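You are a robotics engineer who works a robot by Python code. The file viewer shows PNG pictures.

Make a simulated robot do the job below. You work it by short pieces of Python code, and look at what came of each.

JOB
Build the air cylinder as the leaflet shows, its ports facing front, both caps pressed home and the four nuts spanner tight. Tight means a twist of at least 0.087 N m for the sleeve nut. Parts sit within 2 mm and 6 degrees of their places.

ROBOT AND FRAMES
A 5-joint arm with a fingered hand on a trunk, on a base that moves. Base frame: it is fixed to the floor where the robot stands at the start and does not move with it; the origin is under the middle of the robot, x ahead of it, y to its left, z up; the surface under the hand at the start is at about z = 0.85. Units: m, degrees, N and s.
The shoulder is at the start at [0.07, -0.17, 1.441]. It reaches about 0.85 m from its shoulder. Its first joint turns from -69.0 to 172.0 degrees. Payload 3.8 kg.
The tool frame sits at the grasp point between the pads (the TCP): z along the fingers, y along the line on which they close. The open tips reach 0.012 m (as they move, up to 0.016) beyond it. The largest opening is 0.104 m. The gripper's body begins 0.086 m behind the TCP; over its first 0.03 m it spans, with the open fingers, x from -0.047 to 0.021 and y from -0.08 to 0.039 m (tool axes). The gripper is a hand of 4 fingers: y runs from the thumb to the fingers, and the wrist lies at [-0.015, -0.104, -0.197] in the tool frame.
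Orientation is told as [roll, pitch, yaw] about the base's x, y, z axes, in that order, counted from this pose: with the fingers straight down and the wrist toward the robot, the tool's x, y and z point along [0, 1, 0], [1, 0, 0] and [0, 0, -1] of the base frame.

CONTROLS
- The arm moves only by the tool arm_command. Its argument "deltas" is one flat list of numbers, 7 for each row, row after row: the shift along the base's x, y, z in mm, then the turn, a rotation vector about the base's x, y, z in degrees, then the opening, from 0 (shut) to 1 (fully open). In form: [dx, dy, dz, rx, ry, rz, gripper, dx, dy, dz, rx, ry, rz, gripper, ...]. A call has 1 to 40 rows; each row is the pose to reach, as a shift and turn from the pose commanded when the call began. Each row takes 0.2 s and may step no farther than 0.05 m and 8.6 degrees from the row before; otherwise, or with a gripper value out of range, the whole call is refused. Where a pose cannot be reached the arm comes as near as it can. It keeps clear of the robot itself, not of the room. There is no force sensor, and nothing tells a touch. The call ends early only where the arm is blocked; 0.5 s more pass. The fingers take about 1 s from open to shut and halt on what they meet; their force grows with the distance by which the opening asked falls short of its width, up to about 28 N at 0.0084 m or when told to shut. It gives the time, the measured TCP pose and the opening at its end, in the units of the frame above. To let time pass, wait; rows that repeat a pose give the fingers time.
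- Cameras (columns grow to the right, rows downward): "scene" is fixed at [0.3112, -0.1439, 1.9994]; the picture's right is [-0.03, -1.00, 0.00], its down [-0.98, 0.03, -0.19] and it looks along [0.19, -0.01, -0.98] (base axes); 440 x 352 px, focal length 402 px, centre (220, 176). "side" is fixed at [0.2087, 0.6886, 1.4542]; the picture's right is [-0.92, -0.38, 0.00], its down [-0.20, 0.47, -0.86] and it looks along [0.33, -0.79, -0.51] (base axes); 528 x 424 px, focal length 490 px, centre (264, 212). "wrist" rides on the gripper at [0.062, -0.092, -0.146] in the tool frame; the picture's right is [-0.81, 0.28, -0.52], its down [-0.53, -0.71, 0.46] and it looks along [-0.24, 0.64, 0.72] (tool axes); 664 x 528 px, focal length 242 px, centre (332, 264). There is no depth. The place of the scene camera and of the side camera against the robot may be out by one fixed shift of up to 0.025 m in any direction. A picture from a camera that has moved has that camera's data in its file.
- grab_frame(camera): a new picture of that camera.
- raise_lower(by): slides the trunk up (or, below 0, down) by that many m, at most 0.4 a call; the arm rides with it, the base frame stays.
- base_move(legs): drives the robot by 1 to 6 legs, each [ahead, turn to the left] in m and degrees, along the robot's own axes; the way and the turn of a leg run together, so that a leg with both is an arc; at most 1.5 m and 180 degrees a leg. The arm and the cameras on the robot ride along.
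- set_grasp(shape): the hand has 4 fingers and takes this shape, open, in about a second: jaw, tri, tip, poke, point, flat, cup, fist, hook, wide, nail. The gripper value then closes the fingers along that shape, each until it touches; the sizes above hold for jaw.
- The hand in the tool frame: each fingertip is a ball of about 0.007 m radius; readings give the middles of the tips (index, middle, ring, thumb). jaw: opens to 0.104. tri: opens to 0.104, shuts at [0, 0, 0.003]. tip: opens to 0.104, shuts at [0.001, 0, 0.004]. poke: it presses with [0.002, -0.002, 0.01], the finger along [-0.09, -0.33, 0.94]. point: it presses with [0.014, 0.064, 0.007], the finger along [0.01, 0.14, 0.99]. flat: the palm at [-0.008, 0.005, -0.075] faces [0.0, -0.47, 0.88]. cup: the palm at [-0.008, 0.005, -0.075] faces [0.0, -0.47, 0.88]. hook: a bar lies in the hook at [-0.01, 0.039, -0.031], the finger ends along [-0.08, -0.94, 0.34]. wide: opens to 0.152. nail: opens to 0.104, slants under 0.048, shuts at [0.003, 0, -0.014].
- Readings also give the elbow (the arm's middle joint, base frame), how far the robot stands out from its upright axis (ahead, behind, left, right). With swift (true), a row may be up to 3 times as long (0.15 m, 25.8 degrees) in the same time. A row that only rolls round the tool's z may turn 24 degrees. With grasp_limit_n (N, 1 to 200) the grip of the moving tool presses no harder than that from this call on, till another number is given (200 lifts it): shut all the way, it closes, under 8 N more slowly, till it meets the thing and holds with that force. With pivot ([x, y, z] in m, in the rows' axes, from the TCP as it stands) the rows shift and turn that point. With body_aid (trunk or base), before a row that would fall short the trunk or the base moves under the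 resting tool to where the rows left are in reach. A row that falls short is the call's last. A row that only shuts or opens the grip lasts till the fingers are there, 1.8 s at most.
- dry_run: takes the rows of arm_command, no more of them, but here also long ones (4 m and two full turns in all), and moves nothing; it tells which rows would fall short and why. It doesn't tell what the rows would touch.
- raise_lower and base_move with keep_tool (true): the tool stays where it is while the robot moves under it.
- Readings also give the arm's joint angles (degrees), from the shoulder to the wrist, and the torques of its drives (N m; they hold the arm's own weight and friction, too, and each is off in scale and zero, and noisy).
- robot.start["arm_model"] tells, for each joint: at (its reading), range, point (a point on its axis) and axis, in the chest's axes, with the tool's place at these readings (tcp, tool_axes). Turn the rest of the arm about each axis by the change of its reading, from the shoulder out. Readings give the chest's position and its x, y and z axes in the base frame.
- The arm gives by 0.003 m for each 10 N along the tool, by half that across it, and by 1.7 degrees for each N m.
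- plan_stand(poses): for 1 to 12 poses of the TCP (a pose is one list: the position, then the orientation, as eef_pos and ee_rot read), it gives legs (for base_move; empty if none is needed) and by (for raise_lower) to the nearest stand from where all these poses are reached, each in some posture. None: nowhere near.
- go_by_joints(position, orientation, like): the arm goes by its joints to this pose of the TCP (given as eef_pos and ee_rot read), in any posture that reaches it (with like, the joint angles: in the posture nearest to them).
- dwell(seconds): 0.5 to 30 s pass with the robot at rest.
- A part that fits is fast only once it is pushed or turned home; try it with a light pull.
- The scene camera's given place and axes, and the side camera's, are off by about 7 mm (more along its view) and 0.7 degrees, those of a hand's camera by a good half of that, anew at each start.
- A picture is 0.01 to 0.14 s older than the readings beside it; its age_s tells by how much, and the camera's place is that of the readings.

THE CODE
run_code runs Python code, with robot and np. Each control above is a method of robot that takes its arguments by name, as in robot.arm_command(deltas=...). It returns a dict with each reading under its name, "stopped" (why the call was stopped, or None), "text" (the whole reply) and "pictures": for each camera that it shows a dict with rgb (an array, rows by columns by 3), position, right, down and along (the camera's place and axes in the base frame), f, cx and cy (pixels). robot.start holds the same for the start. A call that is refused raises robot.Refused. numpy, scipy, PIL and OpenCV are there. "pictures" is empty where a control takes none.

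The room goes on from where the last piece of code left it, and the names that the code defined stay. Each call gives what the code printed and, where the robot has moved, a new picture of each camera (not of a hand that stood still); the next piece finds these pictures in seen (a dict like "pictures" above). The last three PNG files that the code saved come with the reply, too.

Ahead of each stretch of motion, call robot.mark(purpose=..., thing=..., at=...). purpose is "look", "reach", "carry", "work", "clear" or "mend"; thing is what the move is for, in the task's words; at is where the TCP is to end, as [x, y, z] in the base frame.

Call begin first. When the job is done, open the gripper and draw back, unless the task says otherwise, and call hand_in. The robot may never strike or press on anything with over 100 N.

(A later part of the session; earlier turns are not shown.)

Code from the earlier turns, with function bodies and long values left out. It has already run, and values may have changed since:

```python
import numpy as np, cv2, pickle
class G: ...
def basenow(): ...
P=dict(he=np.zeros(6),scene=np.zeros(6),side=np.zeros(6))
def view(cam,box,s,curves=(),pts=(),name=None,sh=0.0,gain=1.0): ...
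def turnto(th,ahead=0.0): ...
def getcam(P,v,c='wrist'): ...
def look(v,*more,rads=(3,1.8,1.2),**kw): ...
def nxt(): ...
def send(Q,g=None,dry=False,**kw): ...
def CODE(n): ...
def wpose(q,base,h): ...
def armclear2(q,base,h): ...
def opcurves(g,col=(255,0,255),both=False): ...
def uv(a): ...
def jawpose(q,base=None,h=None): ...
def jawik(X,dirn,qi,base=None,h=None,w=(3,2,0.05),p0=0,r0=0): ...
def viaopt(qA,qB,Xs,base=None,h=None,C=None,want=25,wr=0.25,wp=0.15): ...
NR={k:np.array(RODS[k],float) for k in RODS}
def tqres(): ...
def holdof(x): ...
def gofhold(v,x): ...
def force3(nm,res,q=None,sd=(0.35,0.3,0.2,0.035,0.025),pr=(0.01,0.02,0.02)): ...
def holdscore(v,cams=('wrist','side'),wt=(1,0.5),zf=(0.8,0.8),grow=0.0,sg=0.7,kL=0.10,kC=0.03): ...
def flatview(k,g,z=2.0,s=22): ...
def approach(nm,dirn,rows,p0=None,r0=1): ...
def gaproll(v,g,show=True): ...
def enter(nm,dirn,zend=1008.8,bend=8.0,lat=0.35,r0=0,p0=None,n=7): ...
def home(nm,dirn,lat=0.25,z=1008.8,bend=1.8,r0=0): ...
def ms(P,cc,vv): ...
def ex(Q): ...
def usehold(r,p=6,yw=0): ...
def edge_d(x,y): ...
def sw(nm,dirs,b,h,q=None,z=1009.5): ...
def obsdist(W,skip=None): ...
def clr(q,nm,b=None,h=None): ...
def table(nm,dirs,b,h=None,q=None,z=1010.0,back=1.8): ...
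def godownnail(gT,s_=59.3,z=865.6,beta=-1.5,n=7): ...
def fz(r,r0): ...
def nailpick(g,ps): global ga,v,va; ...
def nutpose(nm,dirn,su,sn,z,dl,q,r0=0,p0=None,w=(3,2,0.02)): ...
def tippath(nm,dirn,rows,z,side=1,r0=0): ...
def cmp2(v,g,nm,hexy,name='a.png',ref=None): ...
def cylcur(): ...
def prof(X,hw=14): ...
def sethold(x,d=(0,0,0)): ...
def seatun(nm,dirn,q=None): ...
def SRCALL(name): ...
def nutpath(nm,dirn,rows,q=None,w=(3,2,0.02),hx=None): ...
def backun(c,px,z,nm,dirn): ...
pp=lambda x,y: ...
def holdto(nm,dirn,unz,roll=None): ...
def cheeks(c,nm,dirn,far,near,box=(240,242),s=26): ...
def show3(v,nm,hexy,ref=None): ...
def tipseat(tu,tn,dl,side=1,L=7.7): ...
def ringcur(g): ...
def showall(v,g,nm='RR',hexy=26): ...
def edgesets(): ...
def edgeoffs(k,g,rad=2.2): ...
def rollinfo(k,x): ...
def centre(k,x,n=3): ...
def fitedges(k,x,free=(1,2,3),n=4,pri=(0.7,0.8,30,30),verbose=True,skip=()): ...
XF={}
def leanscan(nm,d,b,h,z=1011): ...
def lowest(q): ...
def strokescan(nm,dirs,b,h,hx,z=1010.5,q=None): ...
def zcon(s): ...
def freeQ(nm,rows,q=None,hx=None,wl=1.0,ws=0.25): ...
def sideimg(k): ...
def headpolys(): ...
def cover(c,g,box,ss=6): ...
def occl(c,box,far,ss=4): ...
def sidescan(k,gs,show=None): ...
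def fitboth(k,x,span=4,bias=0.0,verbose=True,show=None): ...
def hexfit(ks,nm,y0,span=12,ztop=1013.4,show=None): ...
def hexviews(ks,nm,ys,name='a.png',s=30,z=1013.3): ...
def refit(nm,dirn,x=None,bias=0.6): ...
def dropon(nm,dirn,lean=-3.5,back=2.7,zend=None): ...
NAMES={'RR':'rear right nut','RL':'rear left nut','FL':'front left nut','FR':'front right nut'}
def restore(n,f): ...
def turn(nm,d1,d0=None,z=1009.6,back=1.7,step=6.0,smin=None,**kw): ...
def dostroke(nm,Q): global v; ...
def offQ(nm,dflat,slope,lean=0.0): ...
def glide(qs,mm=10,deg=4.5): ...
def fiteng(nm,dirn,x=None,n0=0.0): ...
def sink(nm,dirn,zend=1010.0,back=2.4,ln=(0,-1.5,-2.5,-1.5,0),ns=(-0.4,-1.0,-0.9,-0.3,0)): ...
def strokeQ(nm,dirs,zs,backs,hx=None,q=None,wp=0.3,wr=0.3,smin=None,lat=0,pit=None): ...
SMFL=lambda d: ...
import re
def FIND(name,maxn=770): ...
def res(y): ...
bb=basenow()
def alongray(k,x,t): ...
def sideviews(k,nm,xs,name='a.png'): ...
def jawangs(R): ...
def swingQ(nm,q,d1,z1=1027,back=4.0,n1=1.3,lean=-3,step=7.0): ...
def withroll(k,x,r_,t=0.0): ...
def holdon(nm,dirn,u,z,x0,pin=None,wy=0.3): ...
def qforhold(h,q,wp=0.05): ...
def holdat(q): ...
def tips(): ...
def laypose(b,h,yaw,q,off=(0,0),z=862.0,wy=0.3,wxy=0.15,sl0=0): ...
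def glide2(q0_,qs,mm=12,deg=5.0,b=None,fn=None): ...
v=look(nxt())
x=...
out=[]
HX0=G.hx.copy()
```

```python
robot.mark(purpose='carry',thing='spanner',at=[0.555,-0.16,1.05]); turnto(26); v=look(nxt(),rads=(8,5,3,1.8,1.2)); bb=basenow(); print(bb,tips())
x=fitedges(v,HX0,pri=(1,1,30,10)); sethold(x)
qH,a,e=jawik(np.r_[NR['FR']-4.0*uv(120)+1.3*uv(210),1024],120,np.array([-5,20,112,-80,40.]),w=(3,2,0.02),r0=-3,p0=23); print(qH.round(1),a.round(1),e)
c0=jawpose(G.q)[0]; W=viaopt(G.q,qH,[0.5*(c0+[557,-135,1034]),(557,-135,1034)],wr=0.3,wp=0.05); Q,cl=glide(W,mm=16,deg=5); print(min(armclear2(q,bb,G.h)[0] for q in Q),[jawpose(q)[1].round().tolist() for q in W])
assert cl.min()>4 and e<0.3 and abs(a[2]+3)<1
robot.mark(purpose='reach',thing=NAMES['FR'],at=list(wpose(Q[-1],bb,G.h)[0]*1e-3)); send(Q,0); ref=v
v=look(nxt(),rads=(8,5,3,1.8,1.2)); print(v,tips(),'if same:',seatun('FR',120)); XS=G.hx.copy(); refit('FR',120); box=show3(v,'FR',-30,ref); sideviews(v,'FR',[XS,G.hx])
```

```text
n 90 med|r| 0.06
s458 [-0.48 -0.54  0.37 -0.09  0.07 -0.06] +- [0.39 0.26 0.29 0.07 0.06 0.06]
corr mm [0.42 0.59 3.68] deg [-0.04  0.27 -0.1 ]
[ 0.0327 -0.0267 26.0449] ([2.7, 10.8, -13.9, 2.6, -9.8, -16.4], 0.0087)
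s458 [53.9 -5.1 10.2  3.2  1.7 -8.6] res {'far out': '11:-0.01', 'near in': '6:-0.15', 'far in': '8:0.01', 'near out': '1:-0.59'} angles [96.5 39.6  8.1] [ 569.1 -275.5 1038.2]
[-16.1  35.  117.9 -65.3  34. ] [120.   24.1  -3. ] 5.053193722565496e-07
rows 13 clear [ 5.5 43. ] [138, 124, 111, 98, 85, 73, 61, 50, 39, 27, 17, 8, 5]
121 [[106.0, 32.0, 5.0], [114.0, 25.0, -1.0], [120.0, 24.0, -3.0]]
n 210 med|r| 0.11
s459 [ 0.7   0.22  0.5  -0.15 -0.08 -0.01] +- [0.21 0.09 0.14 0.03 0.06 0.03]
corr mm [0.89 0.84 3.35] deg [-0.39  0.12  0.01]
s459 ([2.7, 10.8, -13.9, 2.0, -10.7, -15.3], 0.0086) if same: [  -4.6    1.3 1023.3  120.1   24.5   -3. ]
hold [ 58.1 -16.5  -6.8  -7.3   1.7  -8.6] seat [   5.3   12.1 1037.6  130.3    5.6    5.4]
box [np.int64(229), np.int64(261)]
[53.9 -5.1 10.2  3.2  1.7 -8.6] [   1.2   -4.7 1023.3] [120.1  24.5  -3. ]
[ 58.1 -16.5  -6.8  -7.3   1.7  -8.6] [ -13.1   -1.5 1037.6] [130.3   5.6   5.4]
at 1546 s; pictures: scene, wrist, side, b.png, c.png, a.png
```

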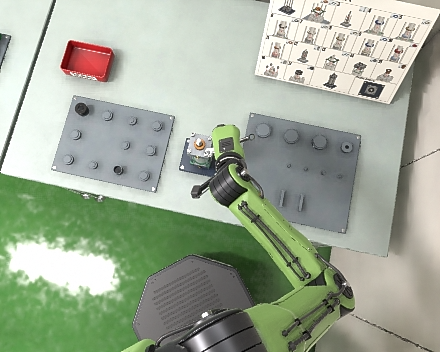

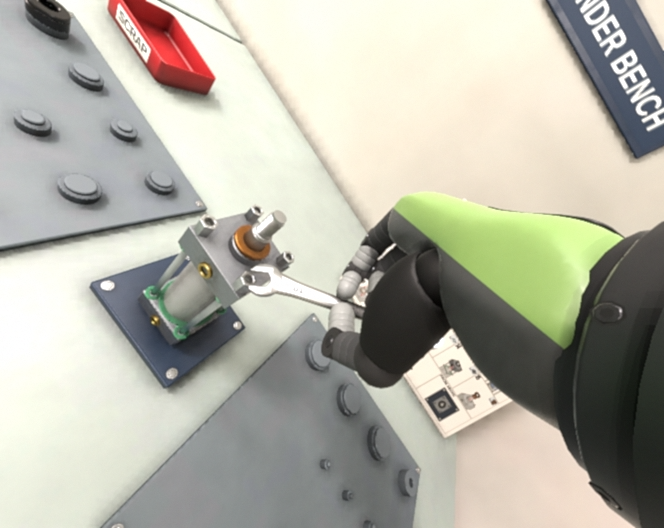

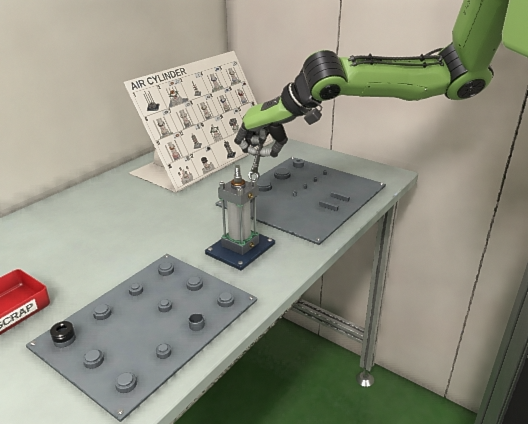

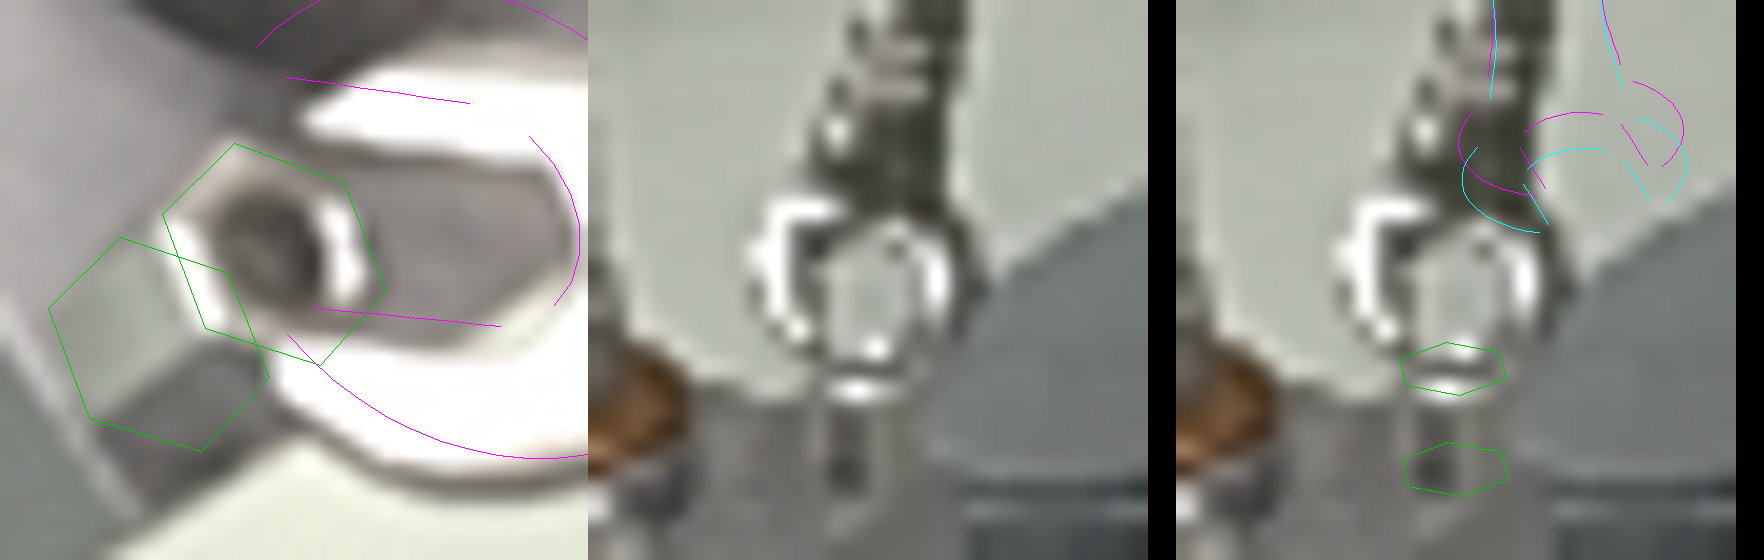

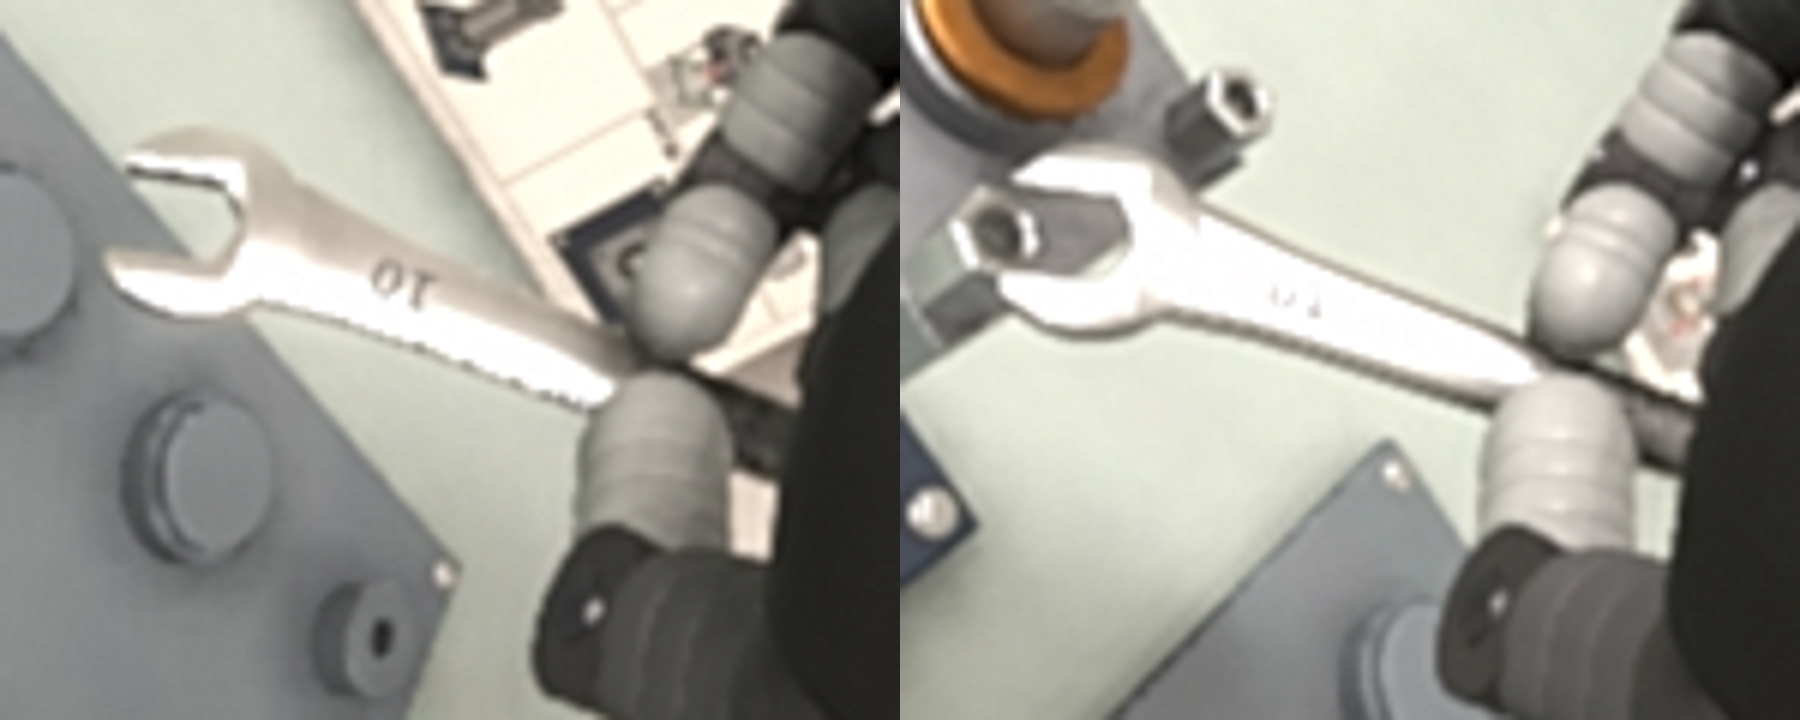

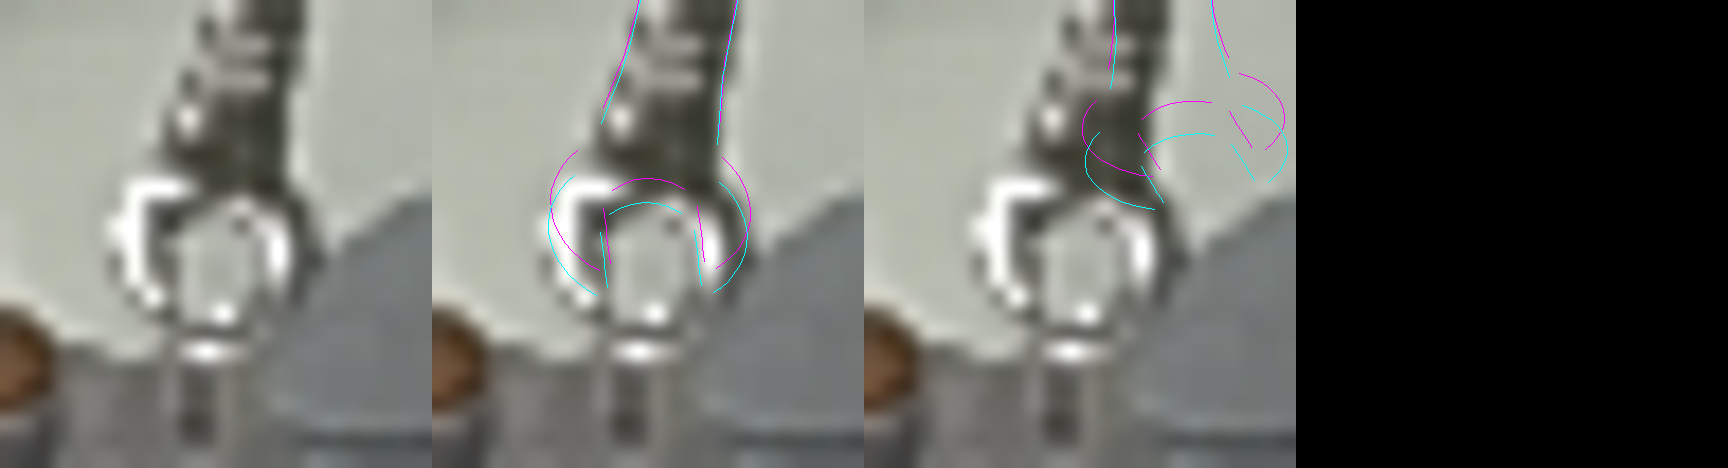

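```python
x=XS.copy(); x[2]+=3.8; x[0]=54.3
x=fitedges(v,x,pri=(0.7,0.5,1.5,2)); sethold(x); XF[v]=x.copy(); print(seatun('FR',120)); box=show3(v,'FR',-30,ref); sideviews(v,'FR',[alongray(v,x,t) for t in (1.5,0,-1.5)])
bx=[235,250,310,310]; view(getcam(P,v),bx,16,sh=0.5,gain=0.9,curves=opcurves(gofhold(v,x))).save('c.png')
```

```text
s459 [54.2 -6.4 12.7  3.5  1.7 -8.6] res {'far out': '6:-0.08', 'near in': '9:-0.06', 'far in': '1:-1.40', 'near out': '12:-0.07'} angles [121.4  27.   -2.4] [ 553.5 -117.7 1020.9]
[  -5.1    2.4 1020.9  121.4   27.    -2.4]
box [np.int64(229), np.int64(261)]
[54.4 -5.5 14.   3.5  1.7 -8.6] [   1.4   -5.7 1019.8] [120.5  28.3  -2.2]
[54.2 -6.4 12.7  3.5  1.7 -8.6] [   0.5   -5.6 1020.9] [121.4  27.   -2.4]
[54.1 -7.2 11.3  3.5  1.7 -8.6] [  -0.5   -5.4 1022.1] [122.3  25.7  -2.5]
at 1546 s; pictures: b.png, a.png, c.png
```

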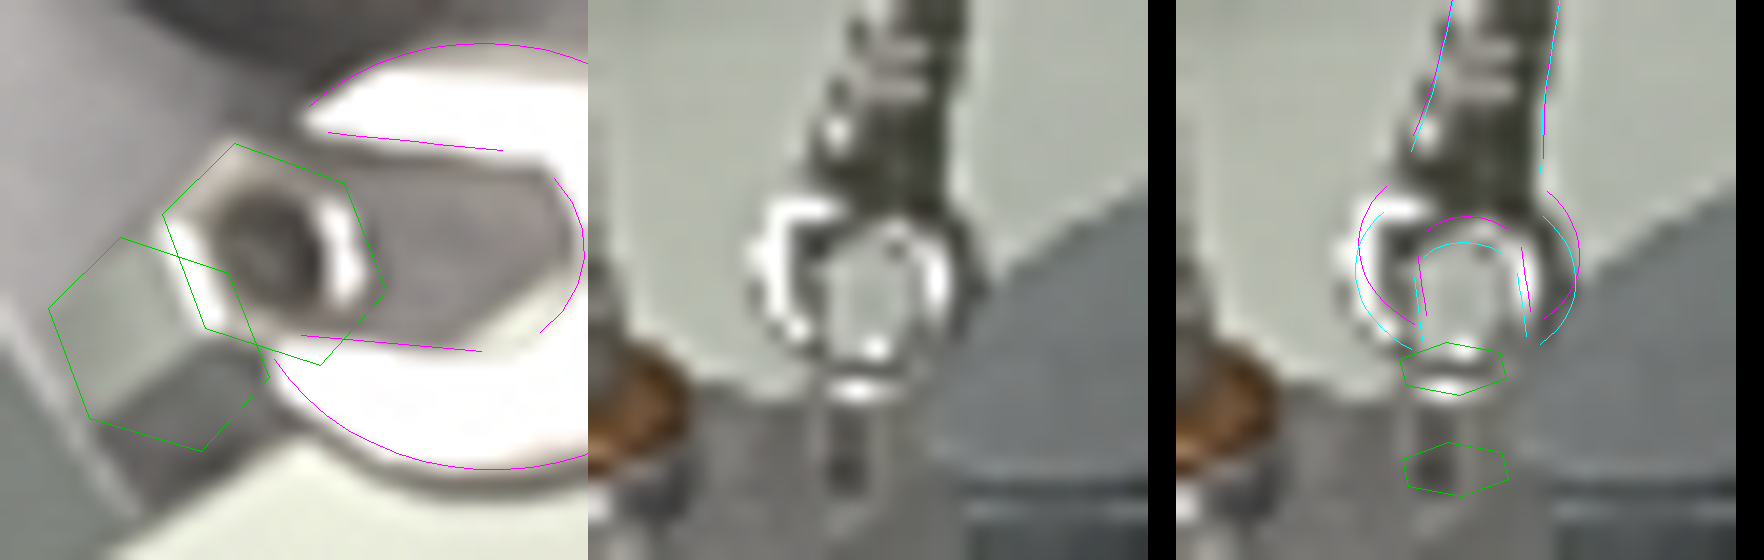

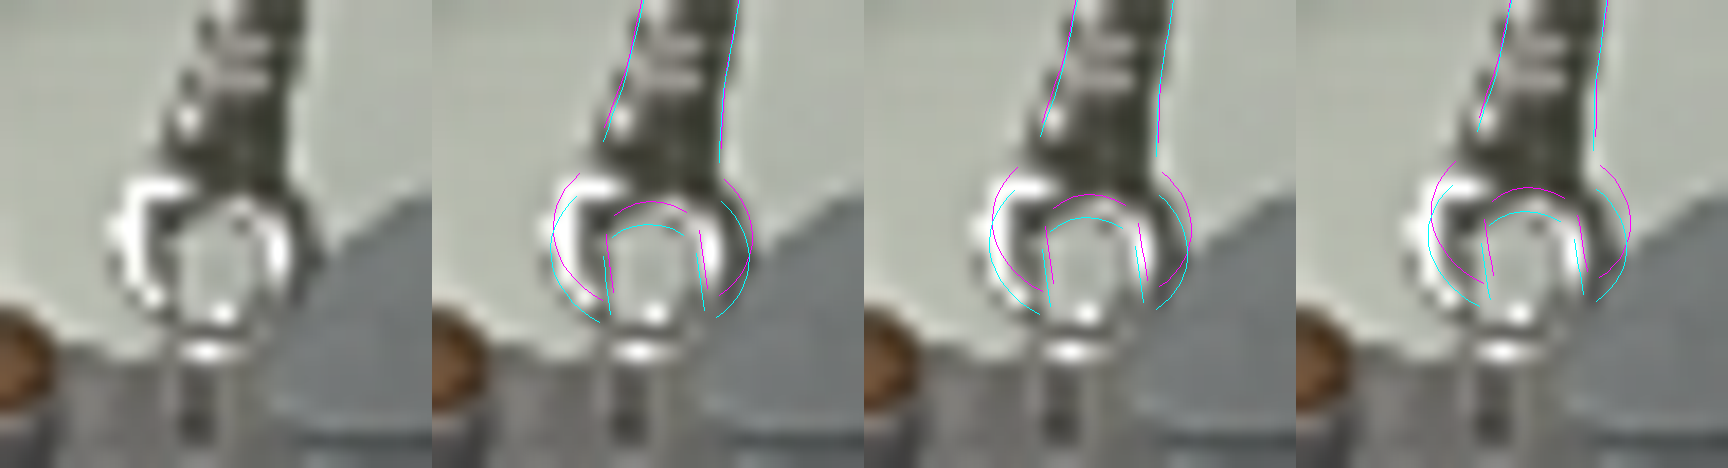

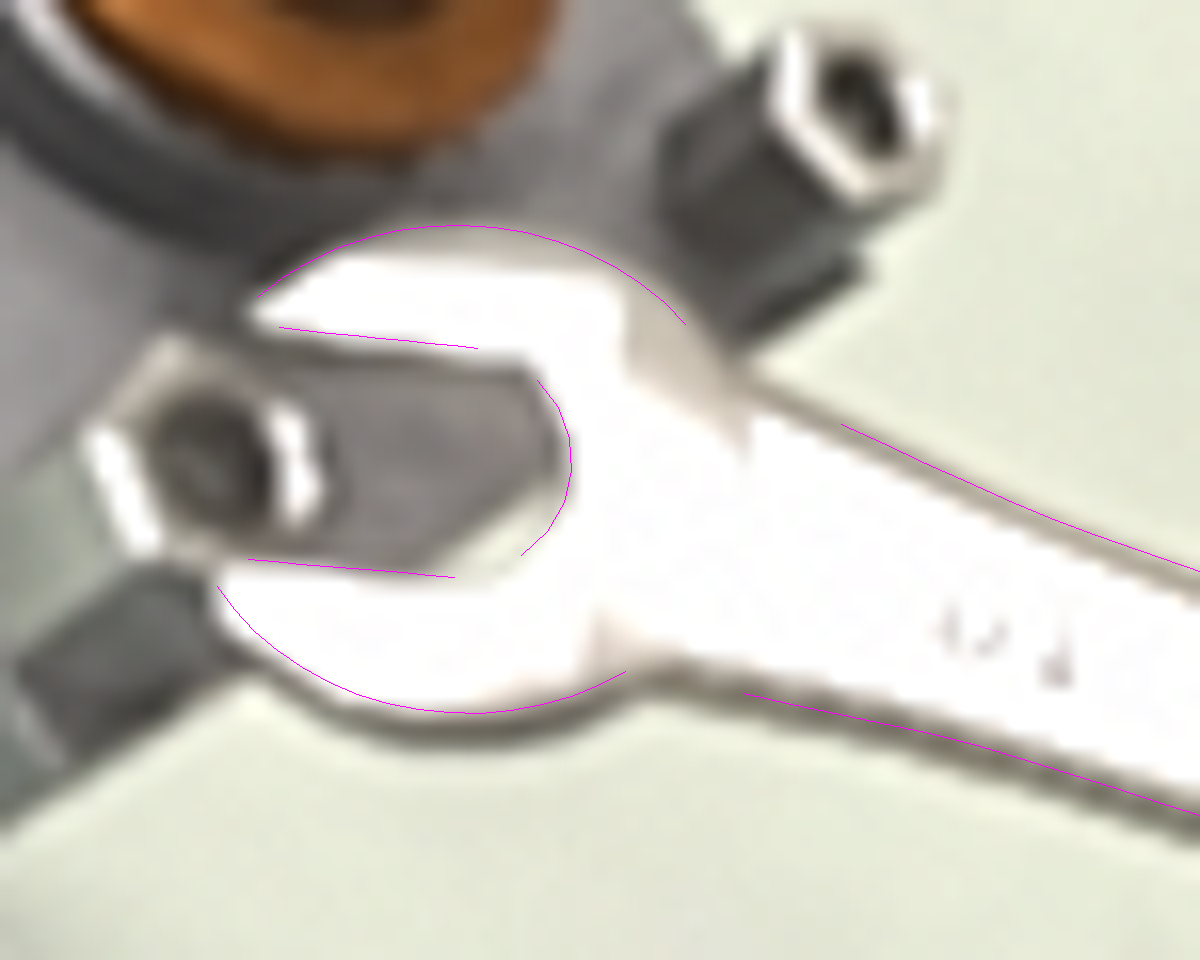

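```python
XFREE=alongray(v,x,1.7); sethold(XFREE); print(XFREE.round(1),seatun('FR',120)); ref=v
dropon('FR',120,lean=-3.0,back=2.9,zend=1010.3); v=look(nxt()); print(tips(),'if free:',seatun('FR',120),force3('FR',tqres())[:60])
XF[v]=XFREE.copy(); box=show3(v,'FR',-30,ref); sideviews(v,'FR',[alongray(v,XFREE,t) for t in (0,-3,-6)])
```

```text
[54.4 -5.4 14.2  3.5  1.7 -8.6] [  -5.8    1.5 1019.6  120.4   28.5   -2.2]
slope 27, touches at 1018.4
end [120.   28.6   0.6] [-13.7  32.2 116.2 -68.2  30.1] clear [ 2.8 32.9] step 1.4
n 201 med|r| 0.12
s460 [ 0.74 -0.04  0.22 -0.14 -0.04 -0.07] +- [0.2  0.09 0.14 0.02 0.06 0.03]
corr mm [-0.21  1.07  3.17] deg [-0.38  0.22  0.07]
([2.8, 11.7, -13.8, 2.1, -9.8, -16.8], 0.0087) if free: [  -2.3    1.1 1010.1  120.1   28.6    0.7] twist 0.046 +- 0.028 | F tang 0.9 in 0.5 up -0.4 (+-[0.6 0.5
box [np.int64(241), np.int64(258)]
[54.4 -5.4 14.2  3.5  1.7 -8.6] [   0.2   -2.5 1010.1] [120.1  28.6   0.7]
[54.2 -7.1 11.5  3.5  1.7 -8.6] [  -1.6   -2.1 1012.5] [121.8  25.9   0.4]
[54.1 -8.6  8.7  3.5  1.7 -8.6] [  -3.4   -1.7 1014.9] [123.5  23.2   0.1]
at 1549 s; pictures: scene, wrist, side, b.png, c.png, a.png
```

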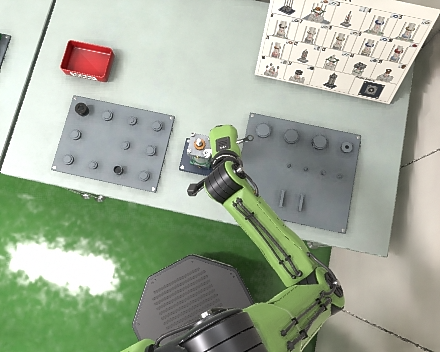

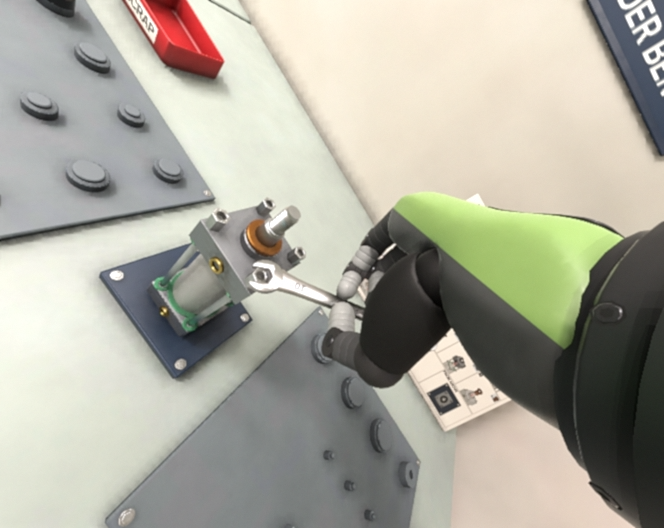

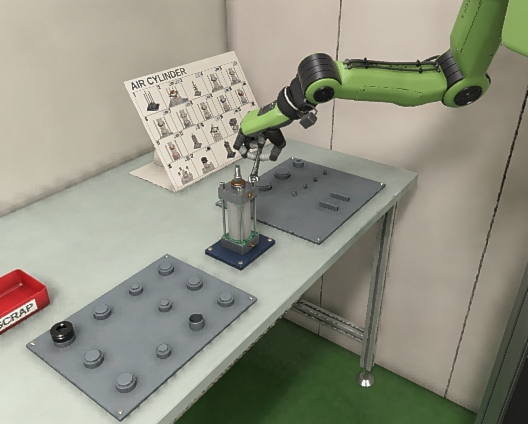

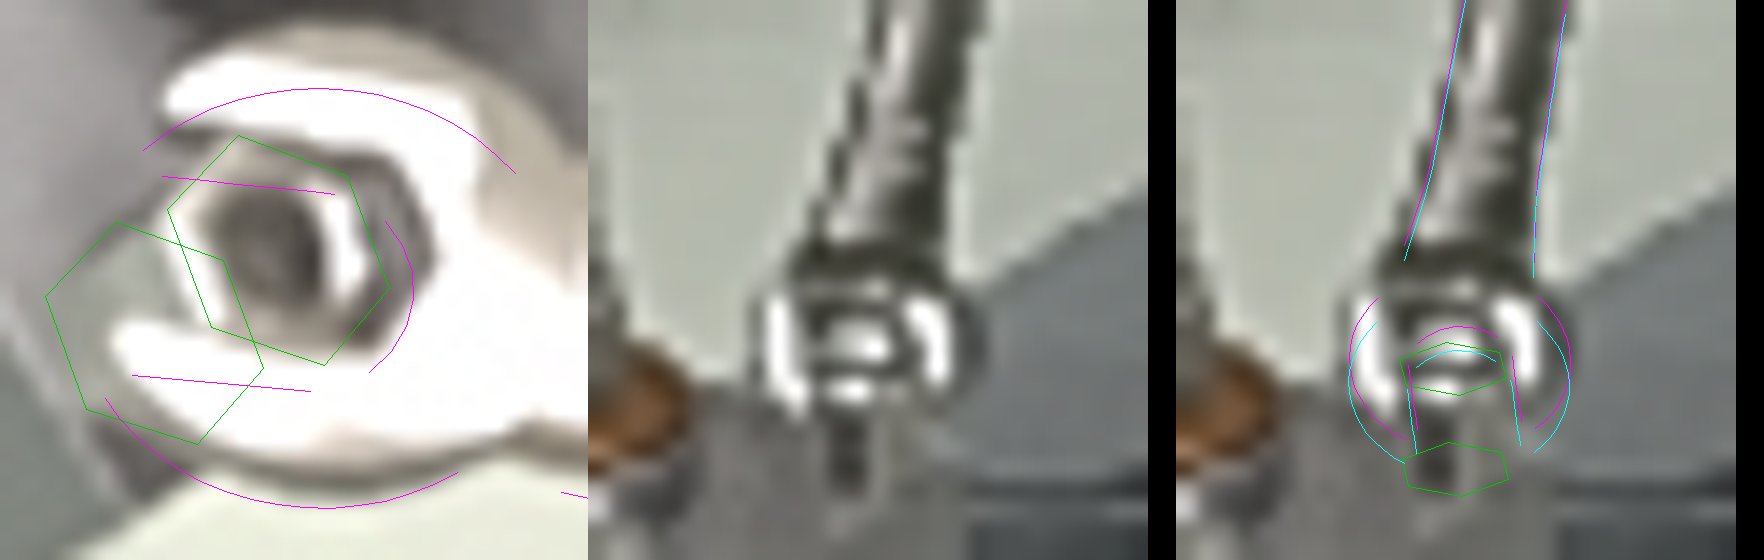

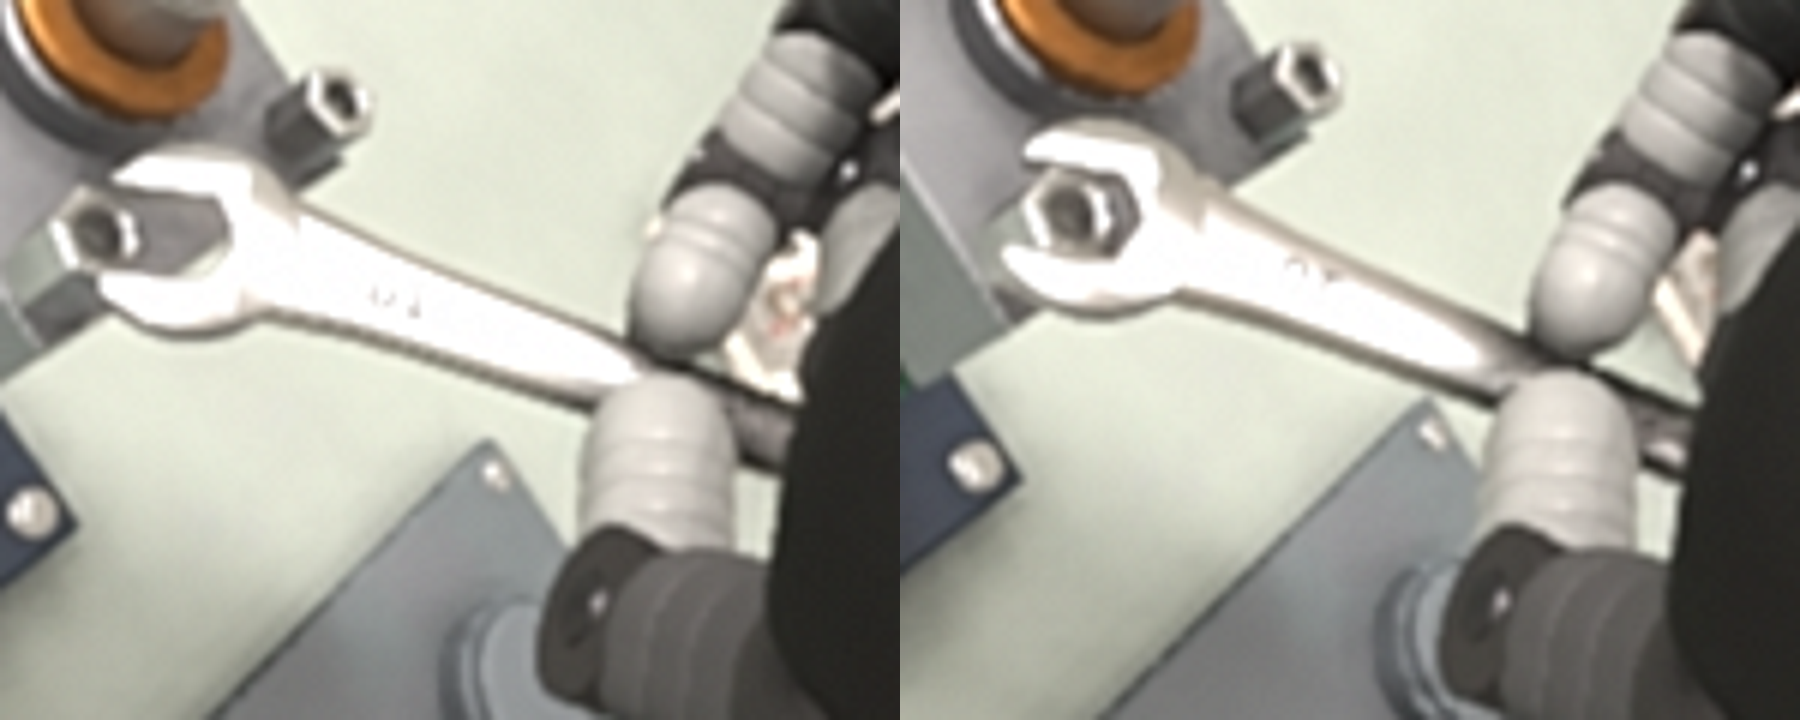

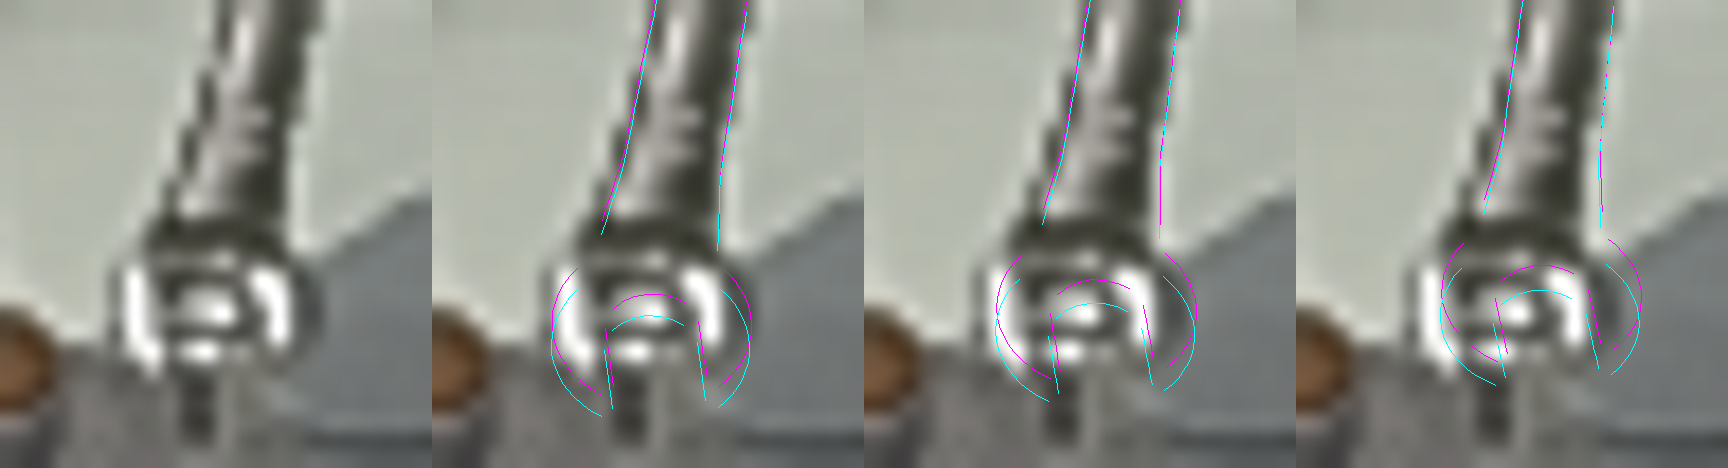

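```python
fiteng('FR',120,XS,n0=0.2); s0=seatun('FR',120); XE=G.hx.copy()
assert 1011<s0[2]<1016 and abs(s0[0]+2)<2.5
ref=v; sink('FR',120,zend=s0[2]-4.0,back=2.2,ln=(1.5,2.5,0,-2,0),ns=(-0.4,-0.8,0.3,0.6,0)); v=look(nxt()); print(tips(),'if same:',seatun('FR',120))
XF[v]=XE.copy(); fiteng('FR',120,XE); box=show3(v,'FR',-30,ref); sideviews(v,'FR',[alongray(v,G.hx,t) for t in (2,0,-2)])
```

```text
on the nut: hold [54.2 -4.7  9.9  8.3  1.7 -8.6] seat [  -0.9    0.2 1013.9  121.6   25.7   -4.8]
end [121.1  26.7  -0. ] [-10.   29.9 114.7 -74.3  25.1] clear [ 2.7 29.4] step 8.2
Traceback (most recent call last):
  File "code807", line 3, in <module>
    ref=v; sink('FR',120,zend=s0[2]-4.0,back=2.2,ln=(1.5,2.5,0,-2,0),ns=(-0.4,-0.8,0.3,0.6,0)); v=look(nxt()); print(tips(),'if same:',seatun('FR',120))
           ~~~~^^^^^^^^^^^^^^^^^^^^^^^^^^^^^^^^^^^^^^^^^^^^^^^^^^^^^^^^^^^^^^^^^^^^^^^^^^^^^^^
  File "code759", line 8, in sink
    Q=nutpath(nm,dirn,rows); assert np.abs(np.diff(np.r_[[G.q],Q],axis=0)).max()<8 and min(clr(q,nm)[1] for q in Q)>3; robot.mark(purpose='work',thing=NAMES[nm],at=list(wpose(Q[-1],basenow(),G.h)[0]*1e-3)); send(Q,0)
                                    ^^^^^^^^^^^^^^^^^^^^^^^^^^^^^^^^^^^^^^^^^^^^^^^^^^^^^^^^^^^^^^^^^^^^^^^^^^^^^^^^^
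AssertionError
at 1549 s; pictures: none, as the robot has not moved
```

```python
XE[3]=4.8; sethold(XE); s0=seatun('FR',120); print(s0)
ref=v; sink('FR',120,zend=s0[2]-4.0,back=2.2,ln=(0,1.5,0,-2,-0.5),ns=(-0.4,-0.8,0.3,0.6,0)); v=look(nxt()); print(tips(),'if same:',seatun('FR',120))
XF[v]=XE.copy(); box=show3(v,'FR',-30,ref); sideviews(v,'FR',[alongray(v,XE,t) for t in (1,-1,-3)])
```

```text
[  -0.9    0.2 1013.9  120.1   24.7   -1.7]
end [119.6  24.8  -0.5] [-12.8  31.5 115.3 -69.3  29.2] clear [ 2.9 30.3] step 3.1
n 198 med|r| 0.12
s461 [-0.11 -0.21  0.28  0.29 -0.21 -0.24] +- [0.21 0.08 0.14 0.02 0.06 0.03]
corr mm [-0.56  0.96  2.74] deg [ 0.47 -0.21 -0.21]
([4.2, 11.8, -12.1, 2.9, -9.1, -16.3], 0.0078) if same: [  -2.1   -0.1 1010.2  119.3   24.2   -1.3]
box [np.int64(242), np.int64(256)]
[54.3 -4.2 10.8  4.8  1.7 -8.6] [   1.8   -1.9 1009.4] [118.8  25.1  -1.2]
[54.2 -5.3  9.   4.8  1.7 -8.6] [   0.6   -1.6 1011. ] [119.9  23.4  -1.4]
[54.1 -6.4  7.2  4.8  1.7 -8.6] [  -0.6   -1.4 1012.5] [121.   21.6  -1.6]
at 1550 s; pictures: scene, wrist, side, b.png, c.png, a.png
```

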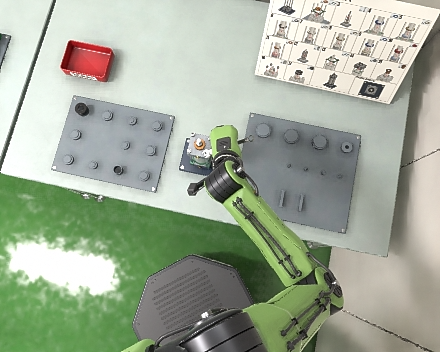

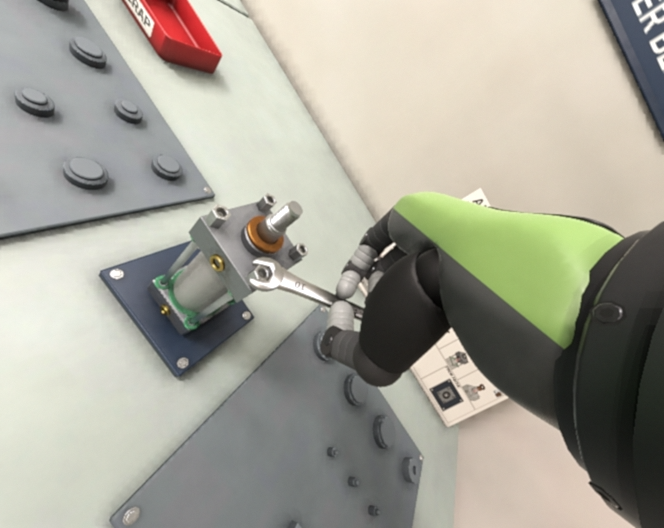

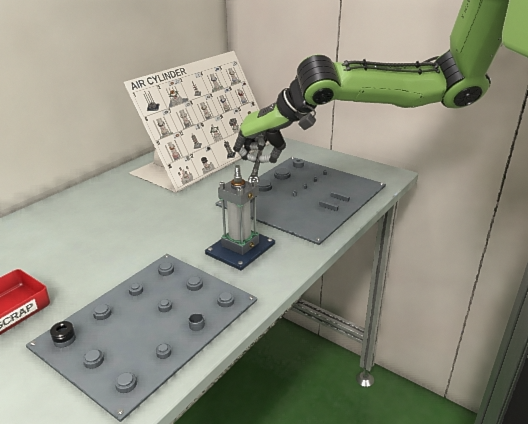

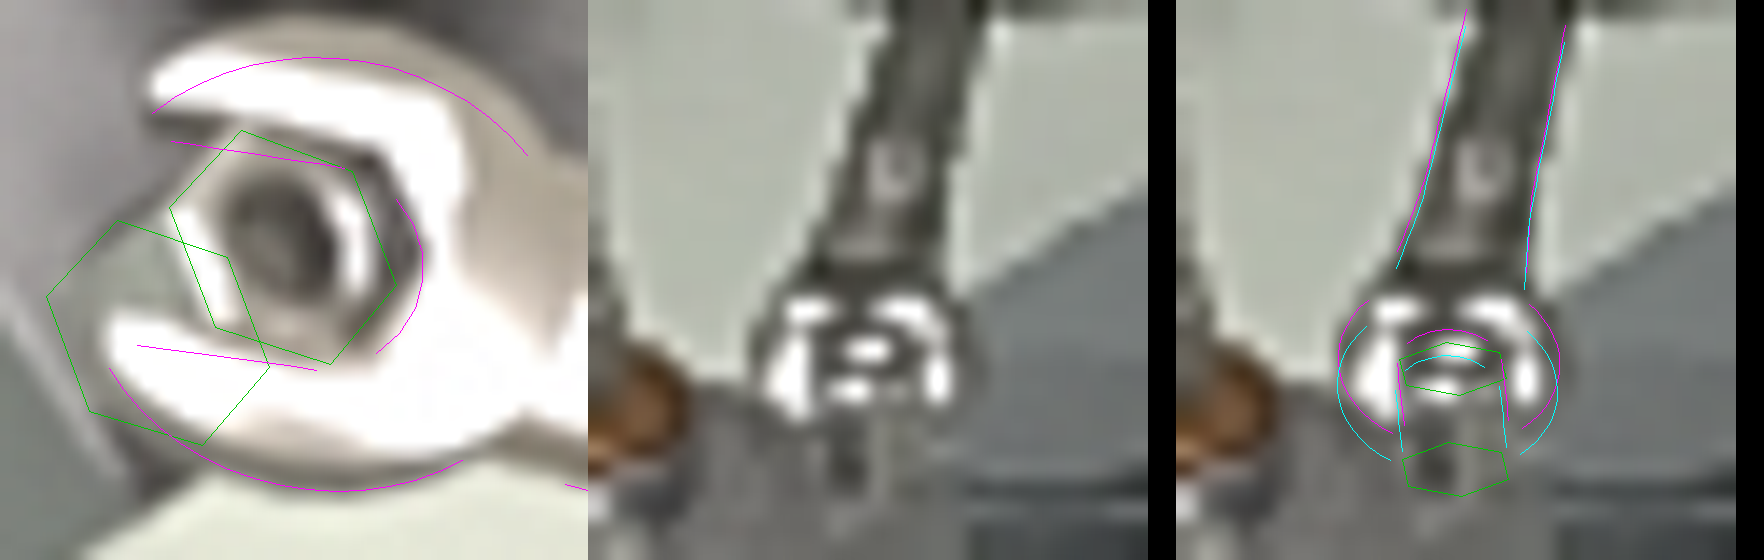

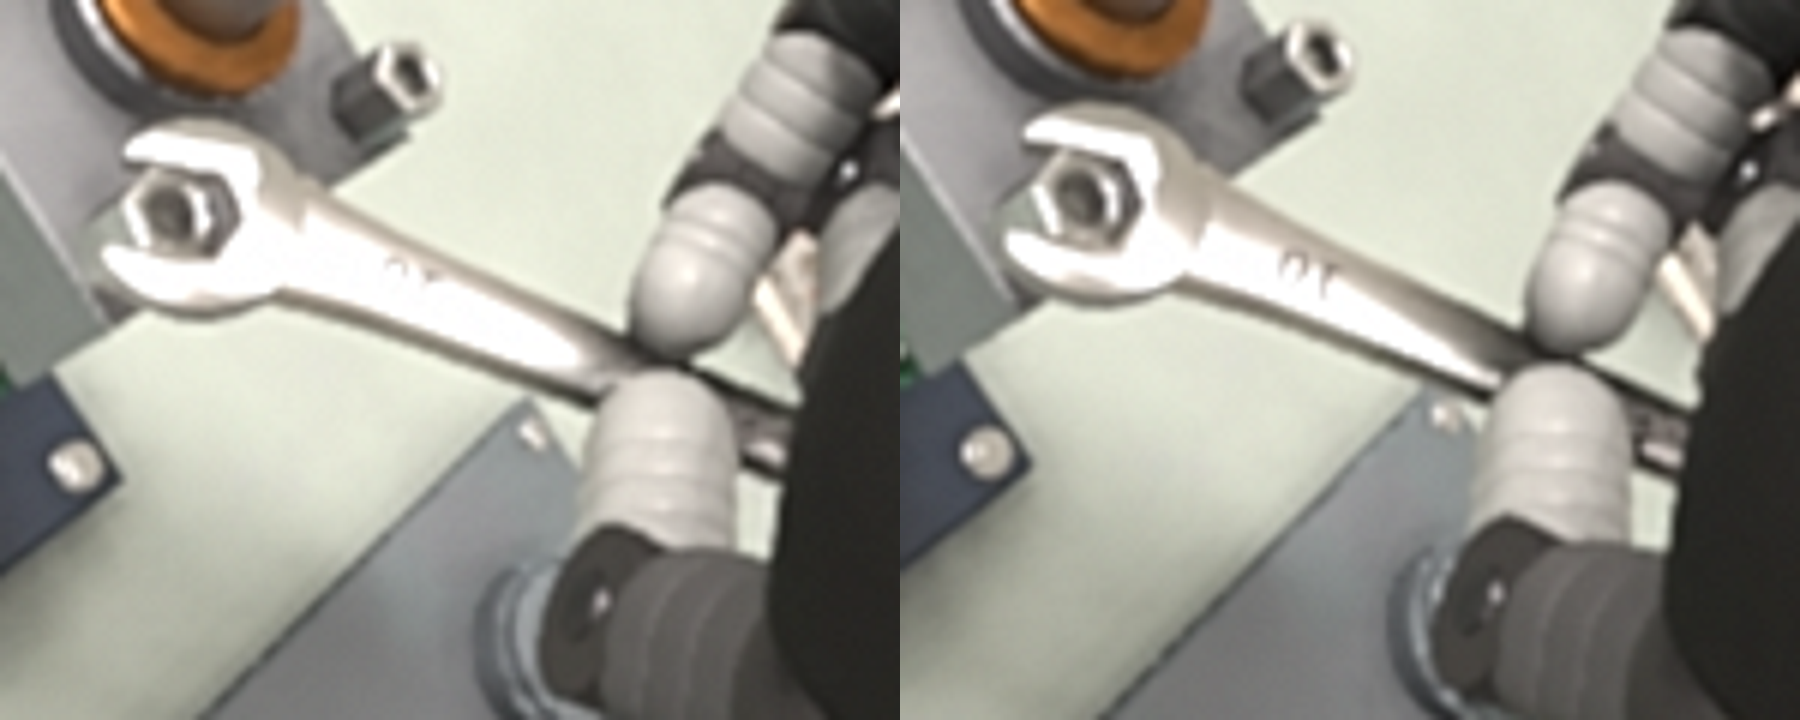

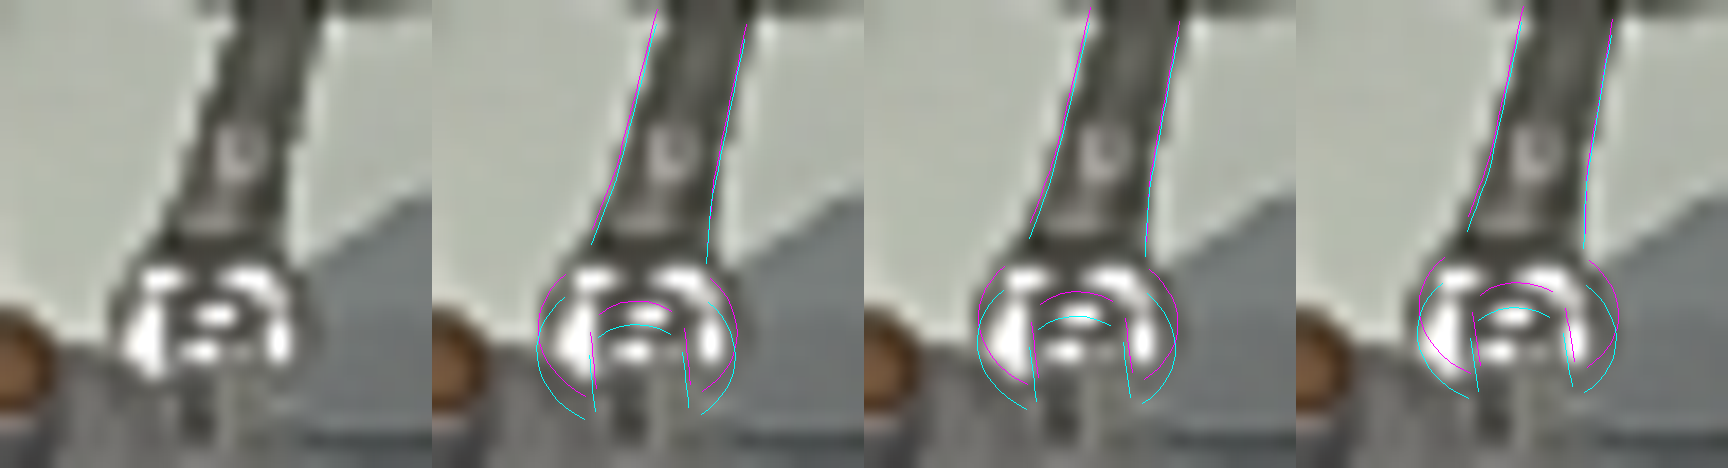

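```python
holdon('FR',120,-1.2,1012.4,XE,wy=0.3); HX0=G.hx.copy(); r0_=tqres(); print(force3('FR',r0_)[:70])
Q=turn('FR',108,z=1011.5,back=1.5,step=3.5); ref=v
dostroke('FR',Q); XF[v]=G.hx.copy(); box=show3(v,'FR',-30,ref); hexviews([ref,v],'FR',(-30,-35,-40),name='a.png',s=22)
```

```text
hold [54.2 -5.   7.4  3.1  1.7 -8.6] [  -1.2    0.  1012.4  119.1   21.4   -0.4]
twist 0.041 +- 0.027 | F tang 0.8 in 0.8 up -0.1 (+-[0.5 0.5 0.7]) lef
118:s+21 p+7 r+3[6,31] 115:s+20 p+7 r+3[5,32] 113:s+18 p+7 r+3[5,33] 111:s+17 p+7 r+3[5,34] 109:s+16 p+7 r+3[5,35] 108:s+16 p+7 r+3[5,36] qe [-12.  31. 115. -75.  40.] step 2.5 self 107
n 199 med|r| 0.11
s462 [ 0.41 -0.42 -0.62 -0.19 -0.05 -0.06] +- [0.2  0.08 0.13 0.02 0.06 0.03]
corr mm [2.6  2.64 3.92] deg [-0.06  0.05  0.02]
[[-5.55 -0.48 -2.16 -1.13 -0.19]
 [-5.16 -0.9  -1.78 -1.23 -0.23]
 [-5.28 -0.81 -1.8  -1.23 -0.22]]
[  3.   14.1 -13.6   2.9  -7.9 -15.8] 0.0087 model: [  -0.8   -3.8 1012.2  108.2   16.     0.4]
twist 0.246 +- 0.027 | F tang 4.8 in -1.6 up -4.4 (+-[0.5 0.5 0.7]) left over [-1.54  0.4   0.16  0.05 -0.04]
box [np.int64(242), np.int64(261)]
at 1554 s; pictures: scene, wrist, side, b.png, c.png, a.png
```

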